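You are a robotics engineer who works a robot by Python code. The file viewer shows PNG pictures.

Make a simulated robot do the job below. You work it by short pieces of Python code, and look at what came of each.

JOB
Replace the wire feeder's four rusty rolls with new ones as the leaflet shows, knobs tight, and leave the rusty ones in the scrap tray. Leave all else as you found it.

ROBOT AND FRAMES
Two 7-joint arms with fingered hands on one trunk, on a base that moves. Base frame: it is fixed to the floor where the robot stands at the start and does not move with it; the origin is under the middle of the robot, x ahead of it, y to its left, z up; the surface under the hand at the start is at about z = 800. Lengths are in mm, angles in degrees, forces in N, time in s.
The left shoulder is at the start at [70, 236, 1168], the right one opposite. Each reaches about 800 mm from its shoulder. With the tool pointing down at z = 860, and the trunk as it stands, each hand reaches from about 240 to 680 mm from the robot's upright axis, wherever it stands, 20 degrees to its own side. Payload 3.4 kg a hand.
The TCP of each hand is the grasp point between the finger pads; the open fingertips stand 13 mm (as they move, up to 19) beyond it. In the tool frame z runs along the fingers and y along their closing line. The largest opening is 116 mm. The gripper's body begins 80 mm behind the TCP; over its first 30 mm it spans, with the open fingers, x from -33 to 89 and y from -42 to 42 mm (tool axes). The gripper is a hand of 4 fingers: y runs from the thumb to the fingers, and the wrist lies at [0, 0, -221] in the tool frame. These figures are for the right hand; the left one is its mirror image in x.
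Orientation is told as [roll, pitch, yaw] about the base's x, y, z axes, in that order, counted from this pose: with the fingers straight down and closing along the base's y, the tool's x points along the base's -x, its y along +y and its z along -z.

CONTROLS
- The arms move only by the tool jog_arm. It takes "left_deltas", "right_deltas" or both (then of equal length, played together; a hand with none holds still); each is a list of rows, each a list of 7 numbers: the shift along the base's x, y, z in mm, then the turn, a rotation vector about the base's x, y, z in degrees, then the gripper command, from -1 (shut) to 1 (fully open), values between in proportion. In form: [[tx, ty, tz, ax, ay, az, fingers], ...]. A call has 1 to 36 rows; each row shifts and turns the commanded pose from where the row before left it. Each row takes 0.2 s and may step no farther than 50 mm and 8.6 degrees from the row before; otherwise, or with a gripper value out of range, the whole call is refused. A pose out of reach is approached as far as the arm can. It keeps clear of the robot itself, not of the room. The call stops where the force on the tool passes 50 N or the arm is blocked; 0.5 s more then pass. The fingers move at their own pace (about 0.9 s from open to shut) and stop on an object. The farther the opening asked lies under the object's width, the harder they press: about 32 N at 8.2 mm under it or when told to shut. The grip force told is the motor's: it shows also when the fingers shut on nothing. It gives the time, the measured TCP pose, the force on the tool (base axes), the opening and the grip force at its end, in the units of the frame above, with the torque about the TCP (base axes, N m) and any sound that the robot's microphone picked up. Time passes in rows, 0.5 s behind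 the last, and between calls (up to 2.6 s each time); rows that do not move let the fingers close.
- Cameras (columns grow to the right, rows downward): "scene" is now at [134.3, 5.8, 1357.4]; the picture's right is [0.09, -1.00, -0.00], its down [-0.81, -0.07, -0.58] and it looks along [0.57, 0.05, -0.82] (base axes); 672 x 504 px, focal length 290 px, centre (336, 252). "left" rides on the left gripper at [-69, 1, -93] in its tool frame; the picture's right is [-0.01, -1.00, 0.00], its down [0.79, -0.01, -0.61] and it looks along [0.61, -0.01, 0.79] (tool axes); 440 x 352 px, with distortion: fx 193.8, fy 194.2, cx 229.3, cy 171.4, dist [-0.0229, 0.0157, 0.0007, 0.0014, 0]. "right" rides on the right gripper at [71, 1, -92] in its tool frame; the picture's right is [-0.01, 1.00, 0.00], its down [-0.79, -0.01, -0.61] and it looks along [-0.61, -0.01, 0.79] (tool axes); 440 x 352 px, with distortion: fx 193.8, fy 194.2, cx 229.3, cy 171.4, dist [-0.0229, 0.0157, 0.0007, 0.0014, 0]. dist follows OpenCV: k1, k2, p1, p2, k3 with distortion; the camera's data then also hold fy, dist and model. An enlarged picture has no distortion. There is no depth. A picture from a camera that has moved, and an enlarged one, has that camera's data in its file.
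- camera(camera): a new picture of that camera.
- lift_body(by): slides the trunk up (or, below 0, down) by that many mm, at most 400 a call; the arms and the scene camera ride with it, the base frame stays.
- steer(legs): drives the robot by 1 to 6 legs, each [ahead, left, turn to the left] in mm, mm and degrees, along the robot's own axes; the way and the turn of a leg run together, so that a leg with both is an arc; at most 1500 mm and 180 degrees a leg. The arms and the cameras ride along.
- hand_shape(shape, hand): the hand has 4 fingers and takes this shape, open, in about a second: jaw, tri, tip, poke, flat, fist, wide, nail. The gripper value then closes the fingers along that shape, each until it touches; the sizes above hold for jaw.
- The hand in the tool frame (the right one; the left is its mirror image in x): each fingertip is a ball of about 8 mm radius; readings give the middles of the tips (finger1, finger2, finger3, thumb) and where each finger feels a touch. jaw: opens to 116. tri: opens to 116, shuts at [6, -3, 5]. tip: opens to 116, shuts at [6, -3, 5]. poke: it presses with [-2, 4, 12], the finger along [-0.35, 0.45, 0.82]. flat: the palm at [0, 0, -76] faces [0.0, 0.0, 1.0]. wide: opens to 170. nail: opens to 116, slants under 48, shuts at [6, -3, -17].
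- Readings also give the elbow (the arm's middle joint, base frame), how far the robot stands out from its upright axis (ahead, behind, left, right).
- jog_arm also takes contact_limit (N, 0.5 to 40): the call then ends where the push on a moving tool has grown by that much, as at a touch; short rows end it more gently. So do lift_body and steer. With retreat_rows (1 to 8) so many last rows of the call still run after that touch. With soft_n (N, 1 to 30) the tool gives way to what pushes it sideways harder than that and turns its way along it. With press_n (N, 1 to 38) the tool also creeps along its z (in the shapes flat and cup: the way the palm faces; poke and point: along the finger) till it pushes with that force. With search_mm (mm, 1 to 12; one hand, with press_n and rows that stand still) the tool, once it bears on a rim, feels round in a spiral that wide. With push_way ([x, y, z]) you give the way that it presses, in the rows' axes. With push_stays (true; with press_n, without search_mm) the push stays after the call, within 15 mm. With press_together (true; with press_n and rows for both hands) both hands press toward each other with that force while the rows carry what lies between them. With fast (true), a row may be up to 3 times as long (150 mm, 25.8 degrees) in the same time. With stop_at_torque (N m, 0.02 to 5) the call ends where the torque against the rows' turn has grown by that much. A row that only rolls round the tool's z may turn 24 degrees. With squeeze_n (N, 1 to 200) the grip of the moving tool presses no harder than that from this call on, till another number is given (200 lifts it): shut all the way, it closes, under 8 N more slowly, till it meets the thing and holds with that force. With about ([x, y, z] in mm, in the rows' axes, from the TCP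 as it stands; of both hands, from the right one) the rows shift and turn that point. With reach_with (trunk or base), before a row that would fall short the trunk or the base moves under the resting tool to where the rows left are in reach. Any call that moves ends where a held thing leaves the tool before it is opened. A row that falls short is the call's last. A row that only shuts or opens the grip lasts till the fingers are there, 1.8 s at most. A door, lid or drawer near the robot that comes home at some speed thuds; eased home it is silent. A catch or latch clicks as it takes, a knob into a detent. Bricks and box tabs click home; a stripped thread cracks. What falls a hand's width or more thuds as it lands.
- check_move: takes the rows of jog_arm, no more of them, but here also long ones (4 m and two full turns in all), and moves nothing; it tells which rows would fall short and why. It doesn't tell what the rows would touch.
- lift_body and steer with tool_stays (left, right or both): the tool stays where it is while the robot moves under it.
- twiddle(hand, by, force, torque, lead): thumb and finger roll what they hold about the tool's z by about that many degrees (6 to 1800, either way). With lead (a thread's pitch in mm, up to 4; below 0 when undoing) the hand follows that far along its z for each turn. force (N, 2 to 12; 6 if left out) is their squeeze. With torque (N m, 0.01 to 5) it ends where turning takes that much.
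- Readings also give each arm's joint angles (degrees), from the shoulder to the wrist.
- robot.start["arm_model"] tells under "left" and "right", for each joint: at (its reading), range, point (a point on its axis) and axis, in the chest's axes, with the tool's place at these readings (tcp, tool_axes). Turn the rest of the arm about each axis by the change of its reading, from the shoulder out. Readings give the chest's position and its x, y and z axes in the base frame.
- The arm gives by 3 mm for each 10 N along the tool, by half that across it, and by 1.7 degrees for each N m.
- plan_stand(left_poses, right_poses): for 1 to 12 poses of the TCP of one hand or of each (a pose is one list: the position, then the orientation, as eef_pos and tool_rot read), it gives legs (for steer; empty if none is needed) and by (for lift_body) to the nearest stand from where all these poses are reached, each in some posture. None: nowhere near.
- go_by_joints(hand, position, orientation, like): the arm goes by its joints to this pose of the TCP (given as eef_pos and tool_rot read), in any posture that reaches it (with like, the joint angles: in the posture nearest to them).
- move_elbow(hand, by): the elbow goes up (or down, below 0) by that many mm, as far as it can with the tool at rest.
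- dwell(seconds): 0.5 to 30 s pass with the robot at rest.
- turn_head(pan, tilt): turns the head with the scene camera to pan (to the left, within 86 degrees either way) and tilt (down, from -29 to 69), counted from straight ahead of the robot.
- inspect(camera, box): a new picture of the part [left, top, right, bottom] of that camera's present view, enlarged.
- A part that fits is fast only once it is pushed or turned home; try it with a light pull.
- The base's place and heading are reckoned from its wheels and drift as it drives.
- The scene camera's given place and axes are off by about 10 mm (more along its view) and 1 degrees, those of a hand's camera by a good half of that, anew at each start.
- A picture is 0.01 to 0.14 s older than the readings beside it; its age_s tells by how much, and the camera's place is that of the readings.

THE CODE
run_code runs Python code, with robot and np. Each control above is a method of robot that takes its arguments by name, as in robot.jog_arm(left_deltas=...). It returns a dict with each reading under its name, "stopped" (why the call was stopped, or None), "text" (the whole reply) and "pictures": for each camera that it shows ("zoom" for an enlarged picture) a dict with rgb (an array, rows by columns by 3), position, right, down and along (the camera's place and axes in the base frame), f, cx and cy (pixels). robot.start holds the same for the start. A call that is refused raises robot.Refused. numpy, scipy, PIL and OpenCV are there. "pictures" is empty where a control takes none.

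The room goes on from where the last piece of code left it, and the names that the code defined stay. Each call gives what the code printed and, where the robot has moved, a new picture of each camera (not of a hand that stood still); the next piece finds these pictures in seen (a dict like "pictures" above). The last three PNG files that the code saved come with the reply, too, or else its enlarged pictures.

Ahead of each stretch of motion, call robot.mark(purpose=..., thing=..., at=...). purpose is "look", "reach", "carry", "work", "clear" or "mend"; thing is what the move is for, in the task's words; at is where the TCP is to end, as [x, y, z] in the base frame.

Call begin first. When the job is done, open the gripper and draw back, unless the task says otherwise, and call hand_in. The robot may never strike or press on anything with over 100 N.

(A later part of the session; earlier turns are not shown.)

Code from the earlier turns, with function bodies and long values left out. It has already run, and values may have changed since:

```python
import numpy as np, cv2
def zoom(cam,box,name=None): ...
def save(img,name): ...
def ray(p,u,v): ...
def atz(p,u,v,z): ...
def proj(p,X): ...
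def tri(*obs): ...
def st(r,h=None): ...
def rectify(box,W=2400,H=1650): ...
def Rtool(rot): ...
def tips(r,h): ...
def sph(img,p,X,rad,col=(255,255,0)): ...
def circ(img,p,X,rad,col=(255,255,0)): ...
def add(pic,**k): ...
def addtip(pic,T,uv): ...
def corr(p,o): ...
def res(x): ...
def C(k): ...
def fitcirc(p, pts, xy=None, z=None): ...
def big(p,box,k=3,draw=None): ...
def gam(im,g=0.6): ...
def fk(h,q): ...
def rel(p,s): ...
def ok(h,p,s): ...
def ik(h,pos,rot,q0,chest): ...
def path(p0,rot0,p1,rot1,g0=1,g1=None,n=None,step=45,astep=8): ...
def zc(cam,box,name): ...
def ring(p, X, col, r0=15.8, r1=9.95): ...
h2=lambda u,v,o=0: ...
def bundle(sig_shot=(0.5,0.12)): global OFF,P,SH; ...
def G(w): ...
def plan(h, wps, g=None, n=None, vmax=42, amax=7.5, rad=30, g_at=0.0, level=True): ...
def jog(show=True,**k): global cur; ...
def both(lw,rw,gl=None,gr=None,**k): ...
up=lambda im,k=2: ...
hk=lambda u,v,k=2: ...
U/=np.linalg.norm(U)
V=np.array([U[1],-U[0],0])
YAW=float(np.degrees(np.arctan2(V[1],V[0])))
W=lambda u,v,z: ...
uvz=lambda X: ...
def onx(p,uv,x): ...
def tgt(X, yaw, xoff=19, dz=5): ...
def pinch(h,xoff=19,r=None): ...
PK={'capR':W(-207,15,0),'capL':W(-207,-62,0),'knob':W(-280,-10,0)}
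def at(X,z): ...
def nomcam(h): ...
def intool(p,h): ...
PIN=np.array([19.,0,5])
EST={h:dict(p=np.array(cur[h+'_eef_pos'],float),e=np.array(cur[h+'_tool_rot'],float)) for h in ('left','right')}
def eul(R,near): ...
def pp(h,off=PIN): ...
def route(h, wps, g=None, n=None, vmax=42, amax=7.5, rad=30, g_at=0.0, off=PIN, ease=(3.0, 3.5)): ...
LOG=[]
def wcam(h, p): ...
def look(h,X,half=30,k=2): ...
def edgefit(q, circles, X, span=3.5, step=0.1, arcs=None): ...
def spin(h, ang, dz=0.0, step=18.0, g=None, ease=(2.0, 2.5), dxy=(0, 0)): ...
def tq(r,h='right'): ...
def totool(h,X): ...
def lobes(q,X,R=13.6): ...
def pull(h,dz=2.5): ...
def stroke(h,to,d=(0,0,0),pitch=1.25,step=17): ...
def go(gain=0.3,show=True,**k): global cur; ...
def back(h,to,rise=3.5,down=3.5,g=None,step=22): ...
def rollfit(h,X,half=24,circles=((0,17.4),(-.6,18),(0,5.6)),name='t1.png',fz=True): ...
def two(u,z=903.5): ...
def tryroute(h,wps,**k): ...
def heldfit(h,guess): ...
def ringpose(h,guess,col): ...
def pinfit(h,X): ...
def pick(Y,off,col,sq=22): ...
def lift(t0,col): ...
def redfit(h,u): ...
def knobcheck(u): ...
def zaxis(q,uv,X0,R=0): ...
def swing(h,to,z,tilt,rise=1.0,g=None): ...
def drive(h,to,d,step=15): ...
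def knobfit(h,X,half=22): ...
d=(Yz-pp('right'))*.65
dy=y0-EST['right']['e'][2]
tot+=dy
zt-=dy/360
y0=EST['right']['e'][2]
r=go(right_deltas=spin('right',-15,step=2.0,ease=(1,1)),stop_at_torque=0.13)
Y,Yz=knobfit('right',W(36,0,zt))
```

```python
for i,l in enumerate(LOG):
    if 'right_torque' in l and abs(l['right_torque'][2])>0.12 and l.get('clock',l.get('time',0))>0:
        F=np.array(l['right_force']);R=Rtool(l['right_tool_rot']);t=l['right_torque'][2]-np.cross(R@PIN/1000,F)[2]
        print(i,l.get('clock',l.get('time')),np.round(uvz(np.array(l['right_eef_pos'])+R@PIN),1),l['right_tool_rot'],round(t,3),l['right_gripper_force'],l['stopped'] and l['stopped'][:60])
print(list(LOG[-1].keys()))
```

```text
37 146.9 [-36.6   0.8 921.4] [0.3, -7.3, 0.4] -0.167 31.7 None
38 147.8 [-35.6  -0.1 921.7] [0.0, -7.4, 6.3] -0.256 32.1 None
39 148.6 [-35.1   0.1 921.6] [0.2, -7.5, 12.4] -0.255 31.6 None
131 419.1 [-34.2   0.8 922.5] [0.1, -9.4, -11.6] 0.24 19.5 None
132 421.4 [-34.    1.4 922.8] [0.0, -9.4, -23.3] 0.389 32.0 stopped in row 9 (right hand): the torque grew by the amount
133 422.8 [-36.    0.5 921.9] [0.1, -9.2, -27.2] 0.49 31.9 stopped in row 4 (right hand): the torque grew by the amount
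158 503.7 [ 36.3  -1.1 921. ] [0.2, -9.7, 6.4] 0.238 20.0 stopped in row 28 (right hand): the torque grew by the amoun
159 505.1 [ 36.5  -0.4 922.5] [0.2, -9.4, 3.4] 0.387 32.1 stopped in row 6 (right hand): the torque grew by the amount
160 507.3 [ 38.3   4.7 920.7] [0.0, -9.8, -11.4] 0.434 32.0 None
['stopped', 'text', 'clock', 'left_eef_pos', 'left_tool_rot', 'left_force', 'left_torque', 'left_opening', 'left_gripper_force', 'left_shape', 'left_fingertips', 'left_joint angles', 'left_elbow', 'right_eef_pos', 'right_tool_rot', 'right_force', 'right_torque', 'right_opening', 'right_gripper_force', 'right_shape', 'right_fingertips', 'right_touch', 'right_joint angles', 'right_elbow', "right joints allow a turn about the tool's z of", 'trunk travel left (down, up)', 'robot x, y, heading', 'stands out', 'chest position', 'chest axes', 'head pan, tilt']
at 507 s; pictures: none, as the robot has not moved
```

```python
for i,l in enumerate(LOG):
    ex=[x for x in l['text'].split('\n') if not any(x.startswith(w) for w in ('clock','left','right','trunk tr','robot x','stands','chest','head'))]
    R=Rtool(l['right_tool_rot'])
    if i<36 or ex:
        print(i,l['clock'],np.round(uvz(np.array(l['right_eef_pos'])+R@PIN),1),l['right_tool_rot'],l['right_force'],l['right_opening'],l['right_gripper_force'],l.get('right_touch'),' | '.join(ex)[:230])
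print(PK)
zc('scene',[465,265,535,330],'t')
```

```text
] 30.3 0.0 None 
1 53.2 [ 36.1   1.6 936.5] [-0.1, -6.9, -8.8] [0.4, -0.1, 0.7] 38.5 0.1 None 
2 54.7 [ 34.9  -0.8 921.3] [-0.1, -6.9, -8.8] [-0.5, 0.1, 0.3] 38.5 0.1 None 
3 56.0 [ 34.9  -0.8 921.2] [-0.1, -6.9, -8.8] [-0.5, 0.0, 0.7] 17.3 0.1 [[17.3, 14.3, 4.9], None, None, [16.6, -12.7, 5.4]] 
4 59.4 [ 34.2  -2.1 920. ] [0.1, -6.9, 14.5] [-5.3, -5.6, 0.8] 14.5 31.7 [[17.6, 15.0, 4.4], None, None, [17.4, -12.4, 3.6]] 
5 61.4 [ 36.9  -0.9 921.3] [0.0, -7.0, 14.8] [0.4, 1.0, 0.1] 35.2 0.1 None 
6 62.7 [ 37.3  -0.9 921. ] [0.0, -7.0, 14.8] [-0.3, 0.5, 0.2] 16.5 3.9 [[18.5, 12.9, 5.0], None, None, [20.3, -15.5, 4.0]] 
7 70.3 [ 37.5   0.9 919.6] [-0.1, -7.4, -82.6] [1.1, -2.4, 0.0] 15.3 19.9 [[18.4, 12.6, 5.1], None, None, [17.6, -13.9, 3.7]] 
8 71.6 [ 37.9   1.1 919.8] [-0.2, -7.4, -82.8] [-0.2, -0.2, 0.1] 34.3 0.0 None 
9 75.5 [ 37.6   0.9 921.3] [-0.3, -7.1, -35.4] [1.0, 0.4, 4.7] 33.9 0.0 [None, None, [-14.0, -25.6, 13.7], None] 
10 76.1 [ 37.    0.5 923.7] [-0.2, -7.1, -35.2] [0.9, 0.1, 1.9] 33.6 0.2 [None, None, [-14.1, -28.6, 13.3], None] 
11 77.4 [ 36.8   0.3 923.4] [-0.1, -7.0, -35.0] [-0.2, 0.4, 0.9] 14.6 0.0 [[17.8, 13.8, 5.7], None, None, [17.7, -13.9, 6.3]] 
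12 83.2 [ 37.2  -0.5 925.4] [-0.2, -7.1, -65.1] [-2.6, 1.9, -0.9] 13.0 18.9 [[17.1, 14.1, 5.1], None, None, [16.7, -13.3, 5.0]] 
13 84.7 [ 37.4  -0.8 925.5] [-0.2, -7.1, -65.1] [-1.9, 3.3, -3.5] 13.1 19.7 [[16.7, 13.8, 4.9], None, None, [16.9, -12.7, 5.0]] 
14 86.8 [ 37.8  -1.3 924.1] [-0.2, -7.0, -65.2] [0.0, 0.2, 0.3] 34.8 0.2 None 
15 90.5 [ 38.6   0.1 923.9] [0.2, -7.0, -22.1] [-0.2, 0.6, 0.1] 34.8 0.0 None 
16 91.8 [ 37.3  -1.8 924.5] [0.0, -7.1, -22.0] [1.3, 0.1, 1.3] 18.3 0.1 None 
17 96.9 [ 36.8   1.2 926.1] [-0.2, -7.2, -56.9] [-1.5, 0.8, -2.6] 15.1 20.4 [[17.9, 13.5, 4.6], None, None, [17.9, -12.6, 3.8]] 
18 97.8 [ 36.6   0.2 925. ] [-0.2, -7.4, -57.0] [-0.2, 3.0, -6.9] 15.1 20.3 [[17.7, 14.2, 3.9], None, None, [18.1, -13.0, 3.9]] 
19 100.4 [ 36.2  -0.7 924.2] [-0.2, -7.4, -57.0] [0.0, -0.1, 0.3] 34.2 0.1 None 
20 104.4 [ 37.1  -1.2 926.8] [0.0, -7.1, -22.0] [0.2, 0.2, -0.2] 34.6 0.1 None 
21 105.1 [ 37.1  -2.6 928.4] [0.0, -7.1, -22.0] [-0.3, 0.4, 0.4] 20.9 0.1 [[19.3, 14.0, 4.8], None, None, [18.8, -12.5, 4.9]] 
22 110.4 [ 37.   -0.6 927.2] [-0.2, -7.0, -56.8] [-1.3, 2.8, -0.3] 14.5 20.1 [[17.2, 14.5, 4.3], None, None, [18.0, -13.7, 4.2]] 
23 111.8 [ 37.    0.7 928.5] [-0.2, -7.3, -57.0] [-1.6, 0.7, -6.2] 14.5 20.2 [[17.8, 13.6, 4.5], None, None, [19.0, -12.5, 3.4]] 
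24 114.4 [ 37.2  -1.6 928.1] [-0.2, -7.4, -57.0] [-0.3, 0.0, 0.1] 36.0 0.0 None 
25 118.3 [ 36.8  -0.7 925.2] [-0.1, -7.0, -22.0] [0.2, 0.8, 0.0] 36.2 0.0 None 
26 119.8 [ 37.5   0.6 926.5] [0.1, -7.0, -21.7] [0.2, -0.2, 0.3] 19.4 0.1 [None, None, None, [18.1, -13.8, 4.5]] 
27 125.0 [ 37.6  -0.8 927. ] [-0.1, -7.0, -57.1] [0.1, -1.2, -0.2] 15.9 20.2 [[18.8, 14.8, 4.1], None, None, [18.6, -12.7, 4.0]] 
28 126.4 [ 37.8  -2.2 928.4] [-0.1, -7.0, -57.3] [1.4, -0.4, -0.4] 15.7 19.5 [[19.4, 14.3, 4.1], None, None, [19.4, -13.0, 3.2]] 
29 127.9 [ 36.5  -2.1 944.9] [-0.1, -7.0, -57.2] [-0.2, 0.0, -0.2] 16.2 20.2 [[18.3, 14.0, 4.0], None, None, [17.7, -12.9, 3.8]] 
30 132.8 [-278.5  -10.4  832.8] [-0.2, -7.1, 171.2] [0.2, -1.0, -0.5] 16.6 19.5 [[19.8, 13.2, 3.0], None, None, [18.0, -14.0, 3.9]] 
31 134.9 [-278.4  -10.   818.5] [-0.2, -7.1, 171.2] [-0.3, 0.7, 0.4] 16.6 20.7 [[18.9, 13.2, 2.7], None, None, [19.5, -13.6, 4.0]] stopped in row 8 (right hand): the force on the tool changed by as much as was asked; the commanded pose now lies on the row's line, as far along as the tool got
32 136.2 [-278.5  -10.2  818.5] [-0.2, -7.1, 171.2] [0.2, 0.4, 0.3] 40.1 0.0 None 
33 141.7 [-35.5   1.2 939. ] [0.3, -6.8, -9.0] [0.0, 0.1, -0.6] 40.1 0.2 None 
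34 143.1 [-36.9   2.1 921.9] [0.3, -6.8, -8.9] [0.2, 0.9, 0.2] 35.7 0.0 None 
35 145.0 [-35.1   0.5 921.1] [0.3, -6.8, -8.9] [-0.1, -1.5, -0.2] 16.2 32.4 [[19.7, 13.6, 4.9], None, None, [18.4, -14.3, 3.8]] 
68 225.4 [-248.6  -18.6  987.6] [0.1, -7.0, -110.3] [-0.3, -0.2, -0.3] 16.2 20.2 [[19.8, 11.8, 3.6], None, None, [17.8, -14.8, 4.0]] stopped in row 7 (left hand): the force on the tool changed by as much as was asked; the commanded pose now lies on the row's line, as far along as the tool got
71 232.6 [-248.5  -18.6  987.5] [0.0, -7.0, -110.3] [-1.2, 0.1, -0.8] 16.2 20.0 [[19.3, 12.0, 3.9], None, None, [18.2, -14.6, 3.6]] stopped in row 11 (left hand): the force on the tool changed by as much as was asked; the commanded pose now lies on the row's line, as far along as the tool got
86 266.1 [-249.6  -17.6  987. ] [0.1, -7.1, -110.3] [0.0, 0.0, -1.1] 16.2 20.1 [[19.3, 11.0, 3.5], None, None, [17.7, -15.0, 3.0]] stopped in row 6 (left hand): the force on the tool changed by as much as was asked; the commanded pose now lies on the row's line, as far along as the tool got
89 272.8 [-249.5  -17.6  987.2] [0.1, -7.1, -110.3] [-0.3, -0.5, 0.0] 16.2 19.9 [[19.4, 11.4, 3.5], None, None, [19.3, -15.5, 3.2]] stopped in row 11 (left hand): the force on the tool changed by as much as was asked; the commanded pose now lies on the row's line, as far along as the tool got
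97 295.5 [-249.1  -17.8  987.1] [0.1, -7.1, -110.3] [0.3, -0.8, -0.2] 16.2 19.9 [[18.6, 12.2, 4.0], None, None, [19.7, -15.6, 2.6]] stopped in row 11 (left hand): the force on the tool changed by as much as was asked; the commanded pose now lies on the row's line, as far along as the tool got
101 317.4 [-250.3  -20.5  986.7] [0.2, -7.0, -110.3] [0.3, 0.3, 0.3] 16.2 19.9 [[18.7, 11.3, 3.8], None, None, [17.8, -14.5, 3.2]] stopped in row 13 (left hand): the force on the tool changed by as much as was asked; the commanded pose now lies on the row's line, as far along as the tool got
105 334.4 [-248.2  -19.5  986.8] [0.1, -7.1, -110.2] [-0.8, 0.2, 0.1] 16.2 20.0 [[18.4, 12.0, 4.0], None, None, [17.8, -15.0, 3.1]] stopped in row 11 (left hand): the force on the tool changed by as much as was asked; the commanded pose now lies on the row's line, as far along as the tool got
113 363.1 [-33.7   2.  927.2] [0.0, -7.1, -77.0] [1.6, -1.9, -0.5] 16.1 19.7 [[19.2, 12.5, 4.2], None, None, [17.4, -14.4, 3.0]] stopped in row 9 (right hand): the force on the tool changed by as much as was asked; the commanded pose now lies on the row's line, as far along as the tool got
132 421.4 [-34.    1.4 922.8] [0.0, -9.4, -23.3] [0.6, 0.9, -0.7] 15.6 32.0 [[18.9, 12.6, 3.7], None, None, [18.5, -14.8, 3.2]] stopped in row 9 (right hand): the torque grew by the amount asked; the commanded pose is now the measured one
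133 422.8 [-36.    0.5 921.9] [0.1, -9.2, -27.2] [-0.6, 2.2, 0.9] 15.8 31.9 [[17.5, 12.7, 4.0], None, None, [18.0, -15.3, 3.1]] stopped in row 4 (right hand): the torque grew by the amount asked; the commanded pose is now the measured one
139 442.6 [ 36.4   0.6 929.5] [-0.1, -9.1, -73.2] [0.6, 0.4, 0.8] 18.1 19.9 [[18.9, 12.1, 4.2], None, None, [18.4, -14.9, 3.3]] stopped in row 9 (right hand): the force on the tool changed by as much as was asked; the commanded pose now lies on the row's line, as far along as the tool got
140 445.3 [ 37.1   2.6 925.3] [-0.1, -9.1, -73.2] [-0.3, 2.2, 1.1] 18.0 19.9 [[19.5, 11.9, 4.1], None, None, [18.9, -15.1, 3.1]] stopped in row 9 (right hand): the force on the tool changed by as much as was asked; the commanded pose now lies on the row's line, as far along as the tool got
158 503.7 [ 36.3  -1.1 921. ] [0.2, -9.7, 6.4] [0.2, 1.6, 0.1] 15.8 20.0 [[17.1, 13.1, 4.7], None, None, [18.6, -13.8, 3.9]] stopped in row 28 (right hand): the torque grew by the amount asked; the commanded pose is now the measured one
159 505.1 [ 36.5  -0.4 922.5] [0.2, -9.4, 3.4] [0.0, 0.4, 1.3] 15.8 32.1 [[18.2, 12.9, 4.4], None, None, [17.9, -15.0, 4.6]] stopped in row 6 (right hand): the torque grew by the amount asked; the commanded pose is now the measured one
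{'capR': array([ 344.4, -388.8,    0. ]), 'capL': array([ 268.34, -376.78,    0.  ]), 'knob': array([ 308.31, -457.  ,    0.  ]), 'knobL': array([ 308.33, -456.19,  818.52])}
at 507 s; pictures: 771_zoom.png
```

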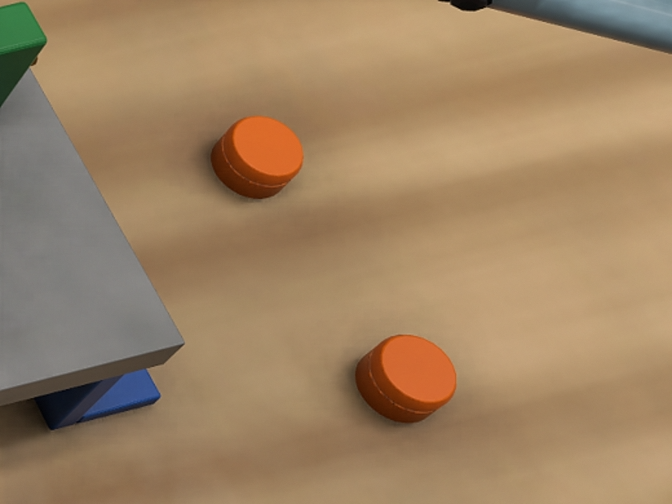

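```python
robot.mark(purpose='clear',thing='left black knob',at=[float(x) for x in at(EST['right']['p'],965)])
g=G(34)
go(right_deltas=[[0,0,1.2,0,0,0,g],[0,0,1.8,0,0,0,g]],show=False)
cR=W(-205,14.7,812.5)
robot.mark(purpose='reach',thing='orange cap of the right pin',at=[float(x) for x in at(cR,814)+19*V])
p=pp('right')
rows=route('right',[(at(p,968),-6,YAW),(at(cR,968),0,YAW),(at(cR,836),0,YAW)],g=g,rad=32)
print(len(rows))
r=go(right_deltas=rows+[[0,0,0,0,0,0,g]])
Yc,Ycz,im=rollfit('right',cR,half=22,circles=((0,10.3),),name='t1.png')
```

```text
12
right pinch uvz [-205.37   14.38  836.18] e [ 0.06  0.   -9.14] err [-1.28 -1.25  0.6 ] F [0.9, -0.8, -0.3] T [0.01, -0.02, -0.05] open 35.1 grip 0.0 touch None
roll top free [-203.87   11.2   810.2 ] at given z [-203.93   10.47  812.5 ]
at 512 s; pictures: scene, right, t1.png
```

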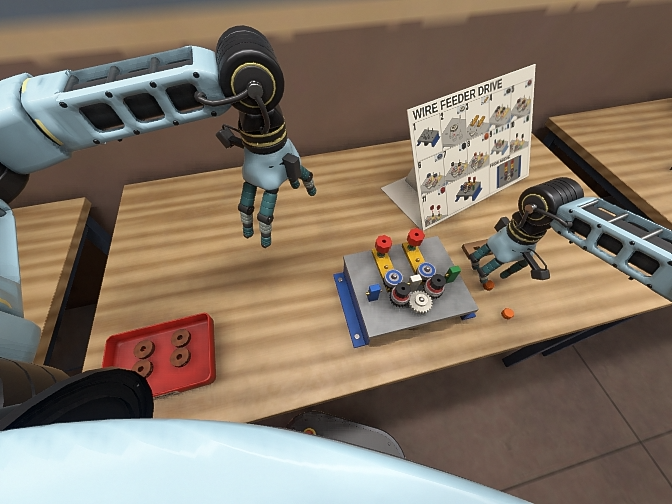

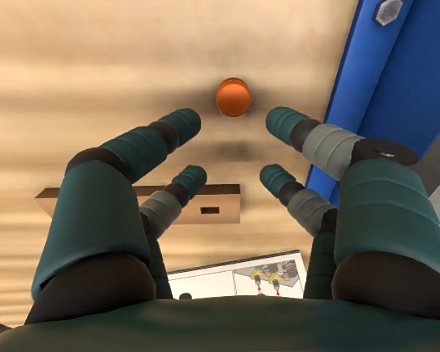

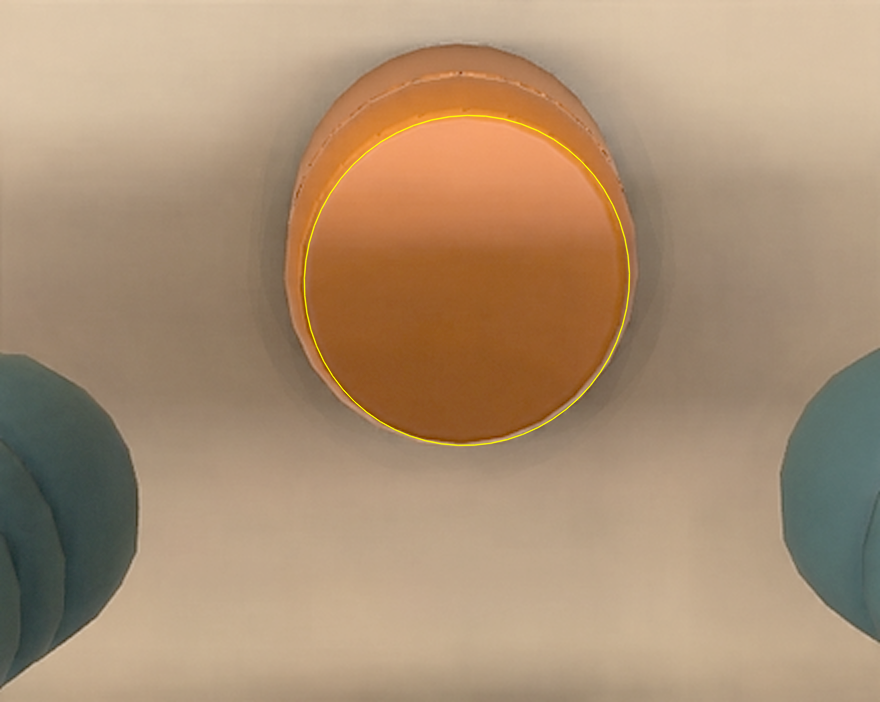

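```python
CAP=((0,10.0),(-1,11),(-14,11))
Yc,Ycz,im=rollfit('right',W(-203.9,10.8,812),half=22,circles=CAP,name='t2.png')
tgt=at(Ycz,810.3)
rows=route('right',[(at(tgt,822),0,YAW),(tgt,0,YAW)],g=G(32),rad=8,vmax=8,ease=(1.5,2))
r=go(right_deltas=rows+[[0,0,0,0,0,0,G(32)]],contact_limit=2.5)
Yc,Ycz,im=rollfit('right',at(Ycz,812),half=22,circles=CAP,name='t1.png')
```

```text
roll top free [-204.28    9.76  813.59] at given z [-204.23   10.26  812.  ]
right pinch uvz [-204.05   10.88  810.03] e [ 0.06  0.   -9.14] err [ 2.08  0.1  -0.9 ] F [0.8, -0.8, -0.1] T [-0.01, 0.01, -0.01] open 31.6 grip 0.0 touch None
roll top free [-204.79    9.43  812.19] at given z [-204.79    9.51  812.  ]
at 514 s; pictures: scene, right, t2.png, t1.png
```

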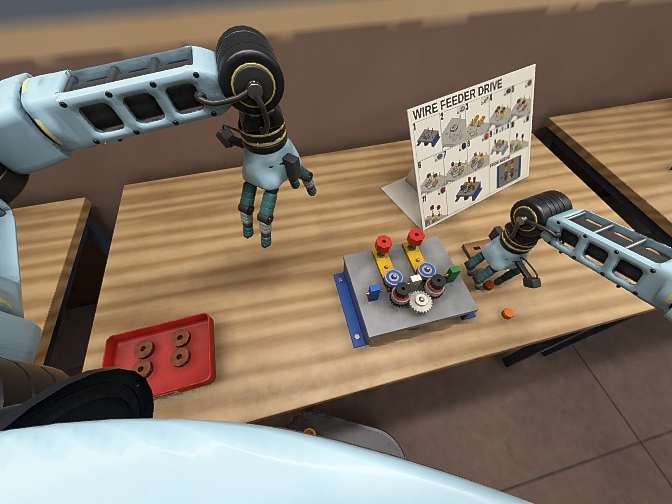

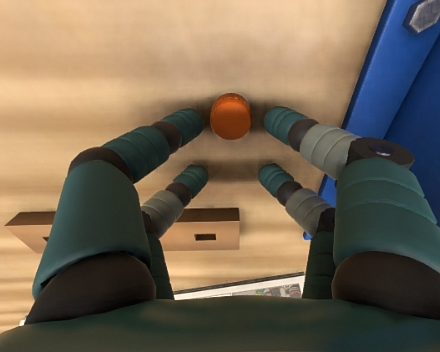

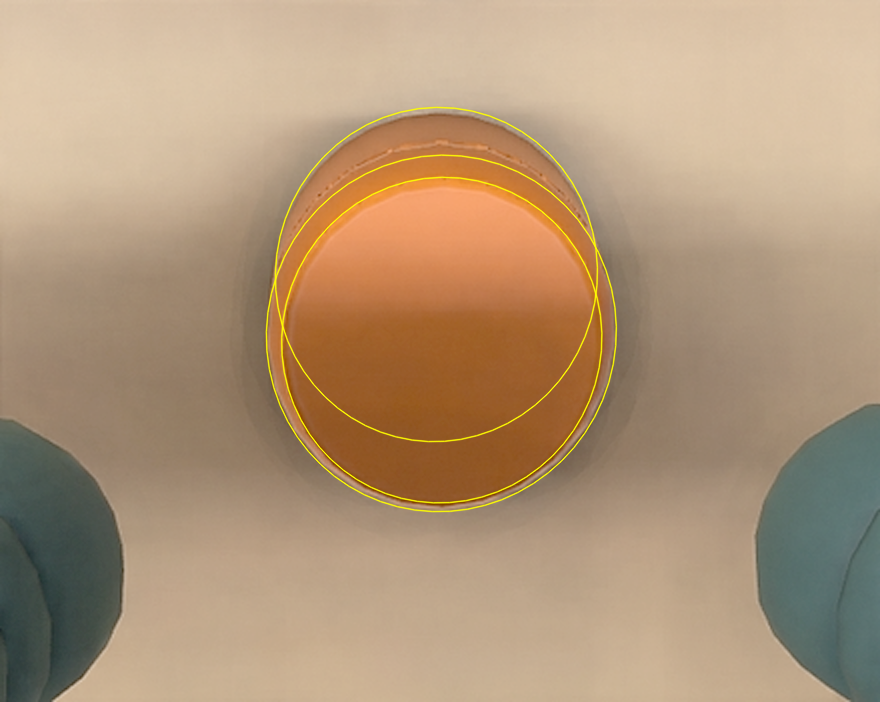

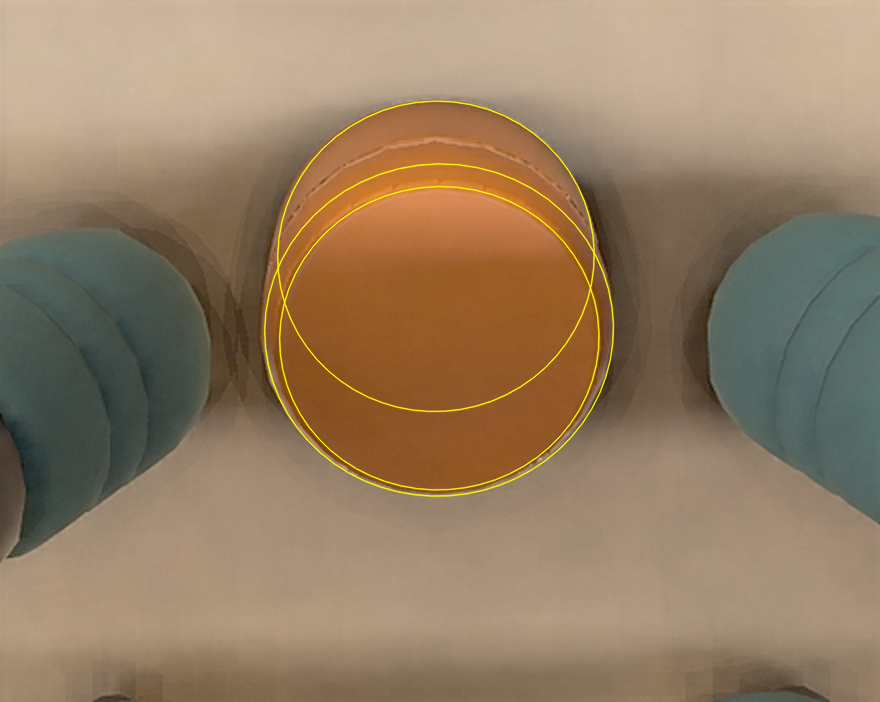

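```python
d=(Ycz-pp('right'));d[2]=0
r=go(right_deltas=[[*map(float,d),0,0,0,G(27)]]+[[0,0,0,0,0,0,-1]]*5,squeeze_n=20)
Yc,Ycz,im=rollfit('right',at(pp('right'),812.2),half=22,circles=CAP,name='t1.png')
print('cap-pinch',uvz(Yc)-uvz(pp('right')))
```

```text
right pinch uvz [-204.54    9.49  809.9 ] e [ 0.1   0.   -9.25] err [ 0.02  0.68 -0.43] F [-0.02, -0.12, 0.0] T [-0.03, 0.0, -0.02] open 12.4 grip 20.4 touch [[18.2, 12.6, 3.9], None, None, [17.2, -10.0, 1.9]]
roll top free [-203.17   11.98  812.63] at given z [-203.16   12.18  812.2 ]
cap-pinch [1.37 2.49 2.73]
at 516 s; pictures: scene, right, t1.png
```

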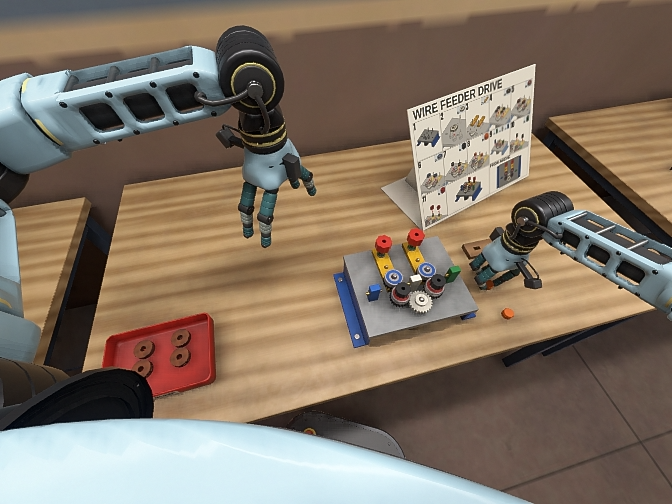

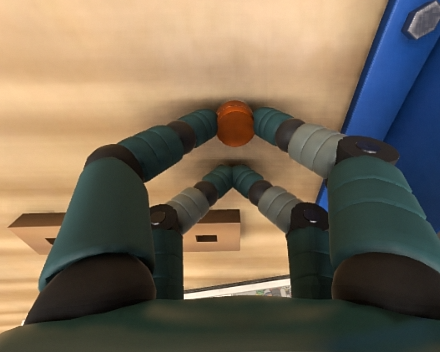

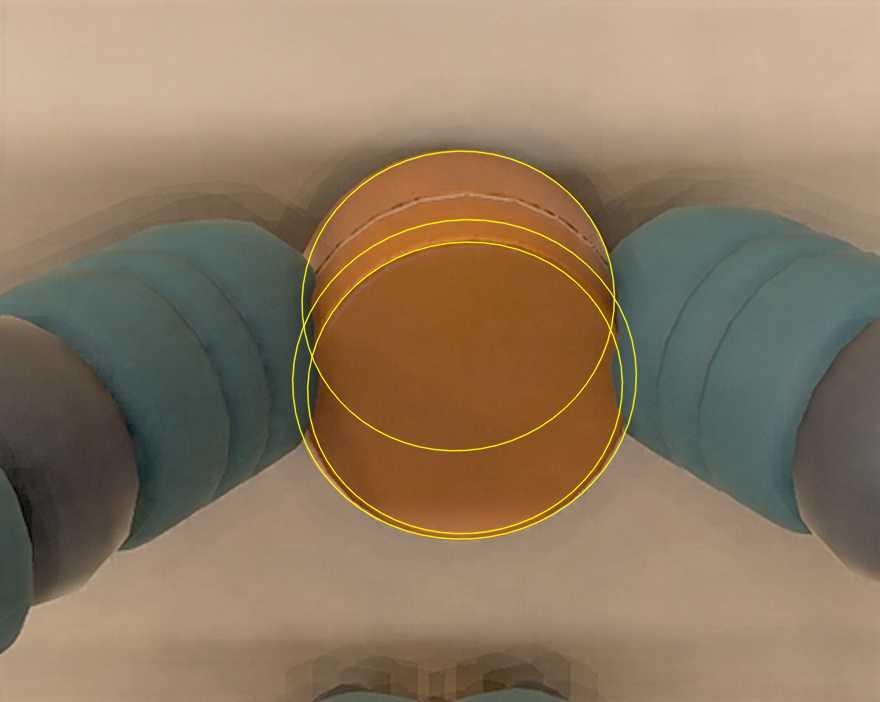

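```python
E=EST['right'];oc=Rtool(E['e']).T@(Yc-E['p']);print('cap top in tool',oc)
pR=W(-36,37.9,916.7)
robot.mark(purpose='carry',thing='orange cap onto the right pressure pin',at=[float(x) for x in pR-Rtool(E['e'])@oc])
p=pp('right',oc)
rows=route('right',[(at(p,966),0,YAW),(at(pR,966),0,YAW),(at(pR,934),0,YAW)],off=oc,rad=26)
r=go(right_deltas=rows+[[0,0,0,0,0,0,-1]])
def capcheck(u):
    Yk,_,a=rollfit('right',pp('right',oc),half=22,circles=CAP,name=None)
    Yr,Yrz,b=rollfit('right',W(u,37.9,902),circles=((0,16.2),(0,10.2),(0,17.8)),name=None,half=26)
    q=look('left',W(u,37.9,918),30);c=gam(q['rgb'],.6)
    H=min(a.shape[0],b.shape[0]);save(np.hstack([a[:H],b[:H]]),'t1.png');save(c,'t2.png');d=Yr-Yk
    E=EST['right'];print('cap in tool',Rtool(E['e']).T@(Yk-E['p']),'roll-cap u,v,z',d@U,d@V,d[2]);return Yk,Yr,Yrz
Yk,Yr,Yrz=capcheck(-36)
```

```text
cap top in tool [16.52  1.39  2.27]
right pinch uvz [-37.68  35.4  931.1 ] e [-0.    0.   -8.99] err [-0.21 -0.98 -0.57] F [0.4, -0.2, -0.2] T [0.03, 0.01, 0.03] open 11.3 grip 9.2 touch [[18.8, 11.4, 3.6], None, None, [17.5, -10.6, 4.0]]
roll top free [-36.91  37.57 934.82] at given z [-36.88  38.04 933.83]
roll top free [-34.47  38.08 902.35] at given z [-34.46  38.21 902.  ]
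cap in tool [16.83  0.78  1.28] roll-cap u,v,z 2.4320886116432 0.5065357472717199 -32.463146736191334
at 519 s; pictures: scene, right, t1.png, t2.png
```

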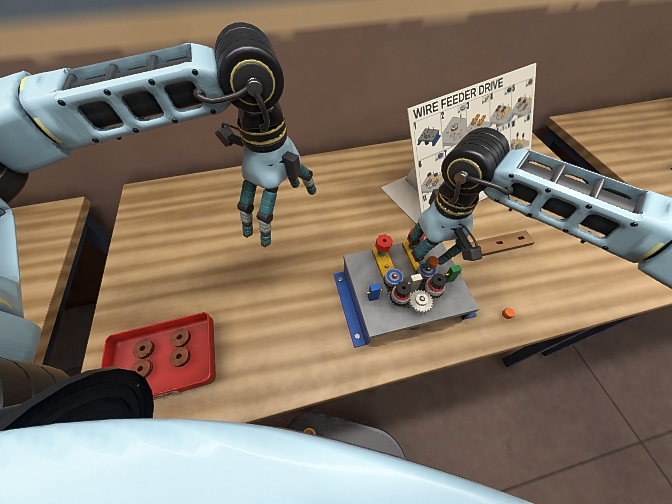

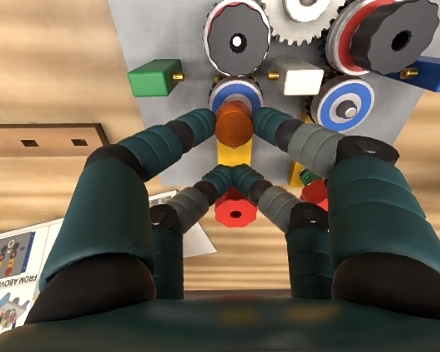

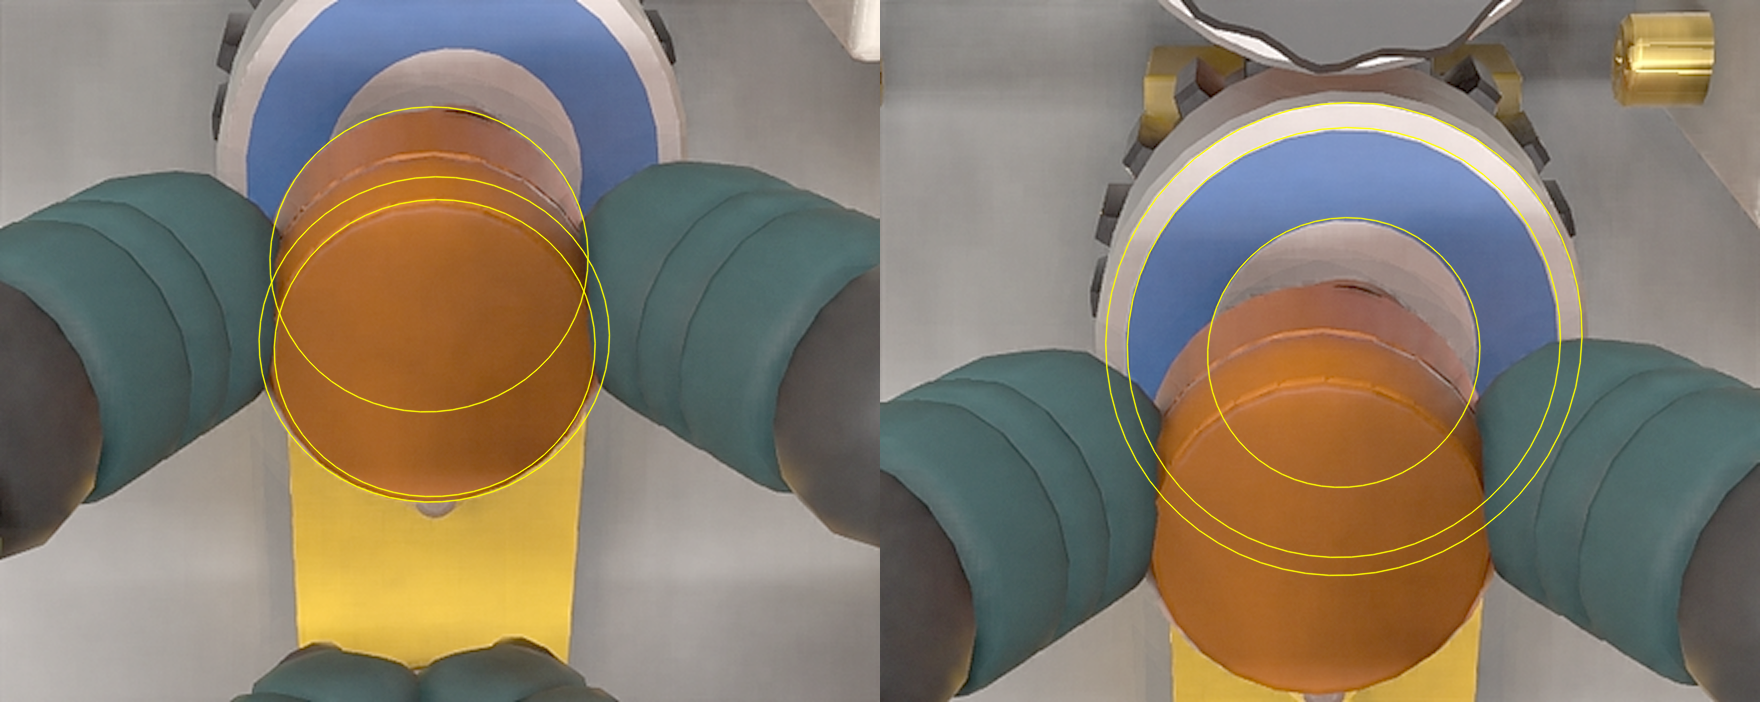

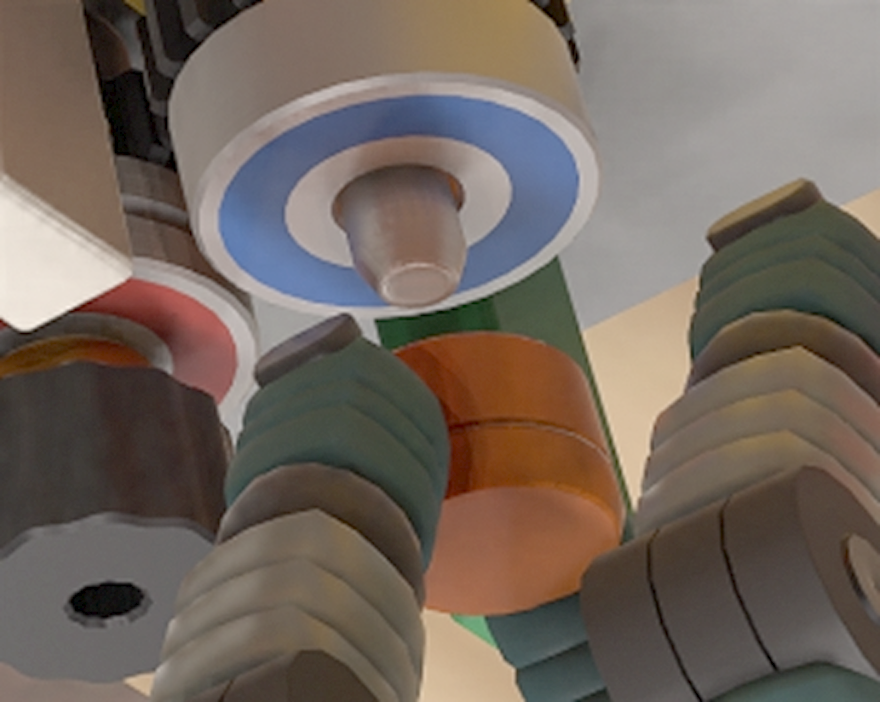

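```python
d=Yr-Yk;d[2]=-7
rows=[[*map(float,d*np.array([w,w,wz])),0,0,0,-1] for w,wz in ((.6,.3),(.4,.45),(0,.25))]
r=go(right_deltas=rows+[[0,0,0,0,0,0,-1]],contact_limit=3)
Yk,Yr,Yrz=capcheck(-36)
```

```text
right pinch uvz [-35.06  35.6  924.22] e [ 0.    0.   -8.99] err [-0.92  0.79  0.4 ] F [-0.6, -0.9, -0.4] T [0.02, 0.01, 0.02] open 11.3 grip 9.6 touch [[17.8, 11.0, 3.4], None, None, [17.0, -11.3, 4.0]]
roll top free [-34.5   37.87 927.66] at given z [-34.48  38.21 926.95]
roll top free [-35.68  37.81 902.81] at given z [-35.68  38.12 902.  ]
cap in tool [16.72  0.56  1.56] roll-cap u,v,z -1.1830241621986397 -0.058722066669832644 -24.854426298164412
at 520 s; pictures: scene, right, t1.png, t2.png
```

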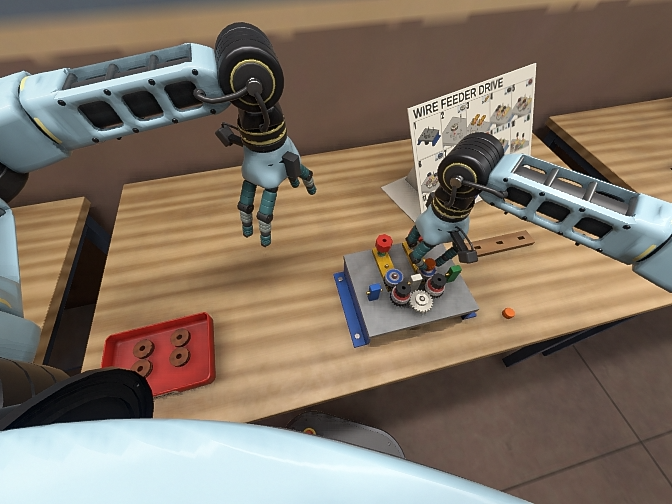

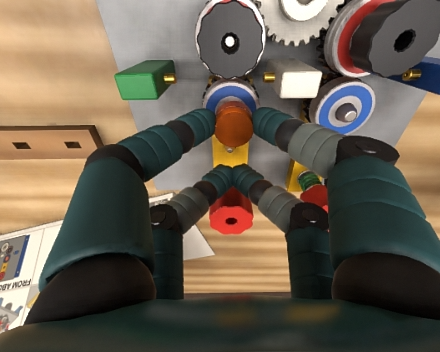

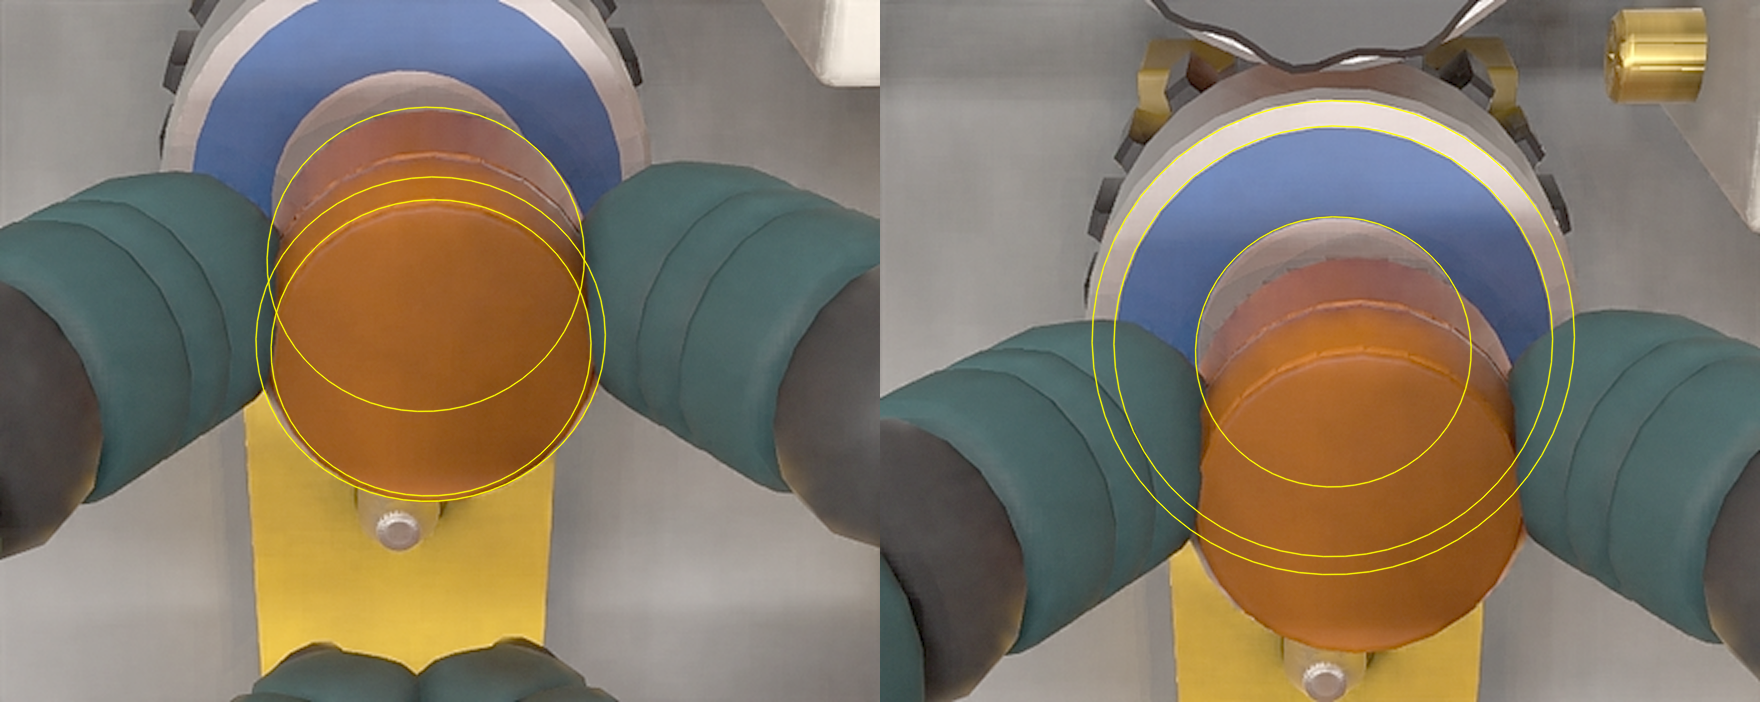

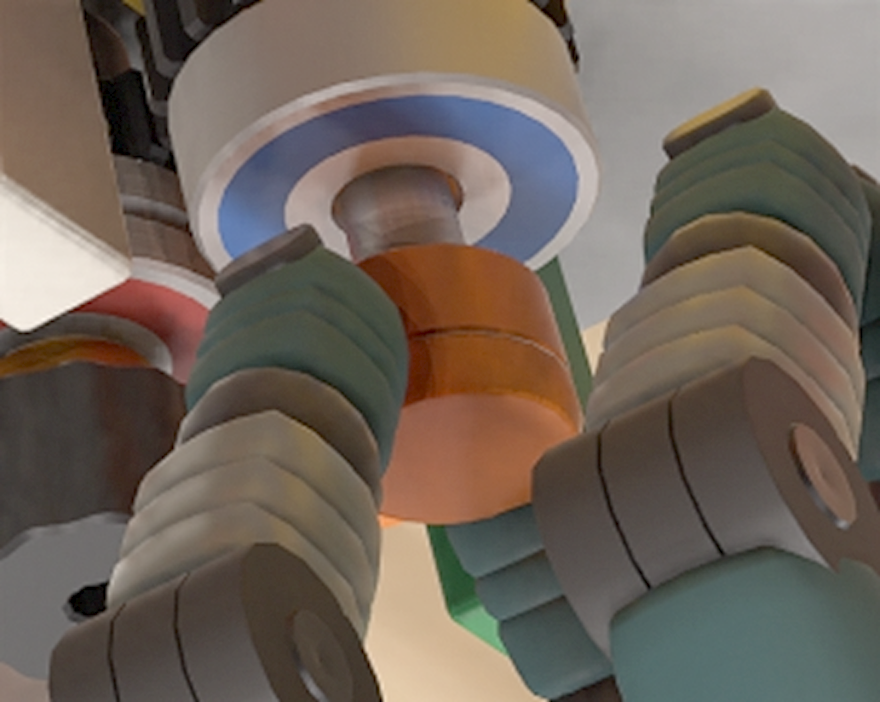

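```python
robot.mark(purpose='work',thing='press the orange cap onto the right pin',at=[float(x) for x in EST['right']['p']-[0,0,10.5]])
d=(Yr-Yk)*.7;d[2]=-1
rows=[[*map(float,d),0,0,0,-1]]+[[0,0,-1.5,0,0,0,-1]]*7
r=go(right_deltas=rows+[[0,0,0,0,0,0,-1]],contact_limit=6)
Yk,Yr,Yrz=capcheck(-36)
```

```text
right pinch uvz [-35.57  35.72 913.16] e [ 0.    0.   -8.99] err [0.72 0.97 1.48] F [-0.7, -0.5, 1.0] T [-0.01, 0.03, 0.03] open 11.3 grip 8.5 touch [[17.9, 11.6, 4.7], None, None, [17.1, -11.2, 3.3]]
roll top free [-35.05  37.77 916.95] at given z [-35.02  38.27 915.89]
roll top free [-35.05  36.89 903.78] at given z [-35.01  37.61 902.  ]
cap in tool [16.95  0.52  1.22] roll-cap u,v,z -0.0007142959476272368 -0.8867867795434566 -13.164562657062902
at 522 s; pictures: scene, right, t1.png, t2.png
```

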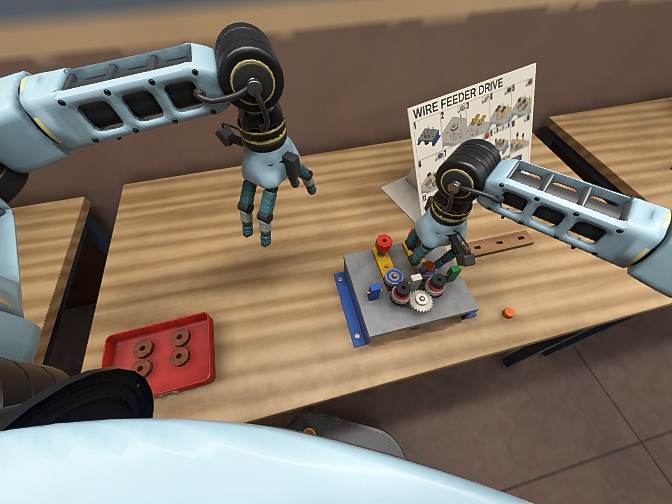

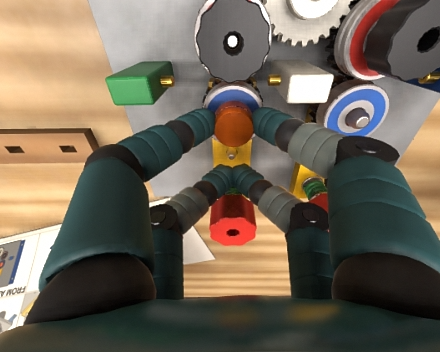

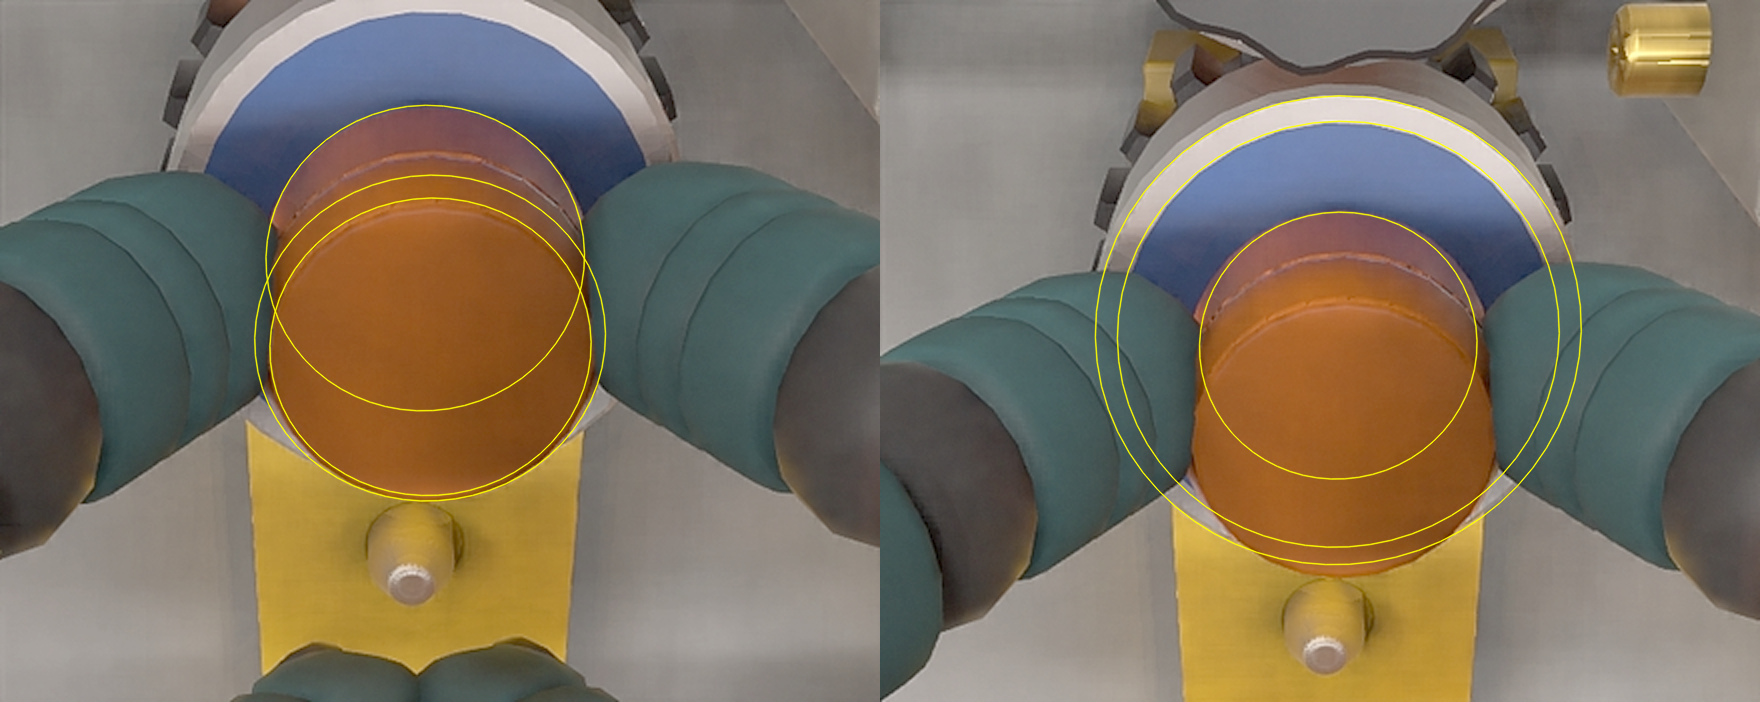

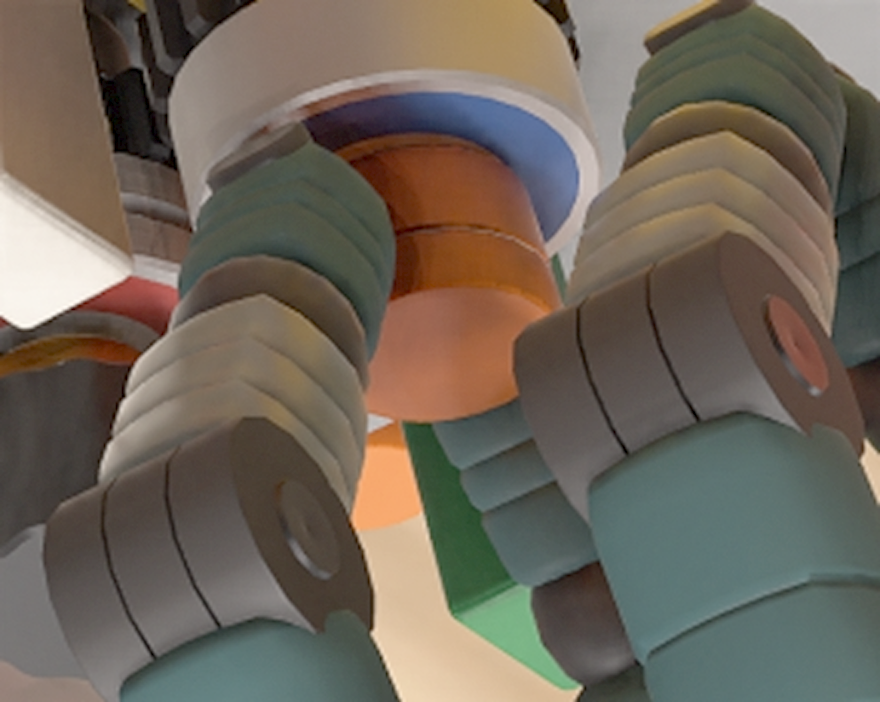

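```python
print(r['text'][-400:])
r=go(right_deltas=[[0,0,-1.0,0,0,0,-1]]*6+[[0,0,0,0,0,0,-1]],contact_limit=12)
print(r['text'])
Yk,Yr,Yrz=capcheck(-36)
```

```text
6.1, 126.6]
right_elbow: [129.2, -341.0, 1166.7]
right joints allow a turn about the tool's z of: [60.0, -290.0]
trunk travel left (down, up): [-725.0, 215.0]
robot x, y, heading: [72.3, 119.9, -36.8]
stands out: [525.0, 263.0, 507.0, 399.0]
chest position: [77.3, 121.3, 1219.0]
chest axes: [[0.7983, -0.6022, -0.0027], [0.6022, 0.7983, -0.0003], [0.0024, -0.0013, 1.0]]
head pan, tilt: [14.0, 56.0]
right pinch uvz [-35.64  35.94 907.54] e [ 0.09  0.   -9.  ] err [ 0.66 -0.37  1.27] F [-1.7, 1.0, 8.9] T [0.13, 0.12, -0.05] open 12.2 grip 19.6 touch [[18.0, 11.4, 5.6], None, None, [17.2, -10.5, 3.6]]
  | heard: snap
clock: 523.2
left_eef_pos: [540.2, 18.7, 1040.1]
left_tool_rot: [-0.3, -0.2, 36.1]
left_force: [-0.2, -0.5, 0.3]
left_torque: [-0.03, 0.02, 0.0]
left_opening: 114.6
left_gripper_force: 0.1
left_shape: tip
left_fingertips: [[-19.2, 65.9, 4.5], [19.2, 65.8, 4.6], [19.8, -66.1, 5.5], [-18.5, -65.5, 4.2]]
left_joint angles: [94.4, 54.5, -87.1, 113.4, -85.5, 94.7, 42.1]
left_elbow: [541.1, 324.5, 1232.0]
right_eef_pos: [410.8, -225.9, 916.1]
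right_tool_rot: [0.3, 0.0, -9.0]
right_force: [-1.7, 1.0, 8.9]
right_torque: [0.13, 0.12, -0.05]
right_opening: 12.2
right_gripper_force: 19.6
right_shape: tip
right_fingertips: [[18.2, 16.3, 3.6], [-19.3, 3.8, 3.8], [-19.2, -5.1, 4.4], [18.1, -14.8, 3.1]]
right_touch: [[18.0, 11.4, 5.6], -, -, [17.2, -10.5, 3.6]]
right_joint angles: [77.8, 27.8, -88.7, 91.9, -100.7, 85.8, 126.3]
right_elbow: [126.8, -340.4, 1165.7]
right joints allow a turn about the tool's z of: [50.0, -290.0]
trunk travel left (down, up): [-725.0, 215.0]
robot x, y, heading: [72.3, 119.9, -36.8]
stands out: [526.0, 263.0, 507.0, 400.0]
chest position: [76.3, 121.9, 1219.3]
chest axes: [[0.7984, -0.6022, -0.0019], [0.6022, 0.7984, -0.0007], [0.0019, -0.0006, 1.0]]
head pan, tilt: [14.0, 56.0]
heard: snap
roll top free [-34.95  39.24 911.92] at given z [-34.9   40.05 910.27]
roll top free [-35.    38.19 900.14] at given z [-35.05  37.4  902.  ]
cap in tool [15.7   0.69  0.62] roll-cap u,v,z -0.04621254235218596 -1.0444230849525866 -11.785990207248915
at 523 s; pictures: scene, t1.png, t2.png
```

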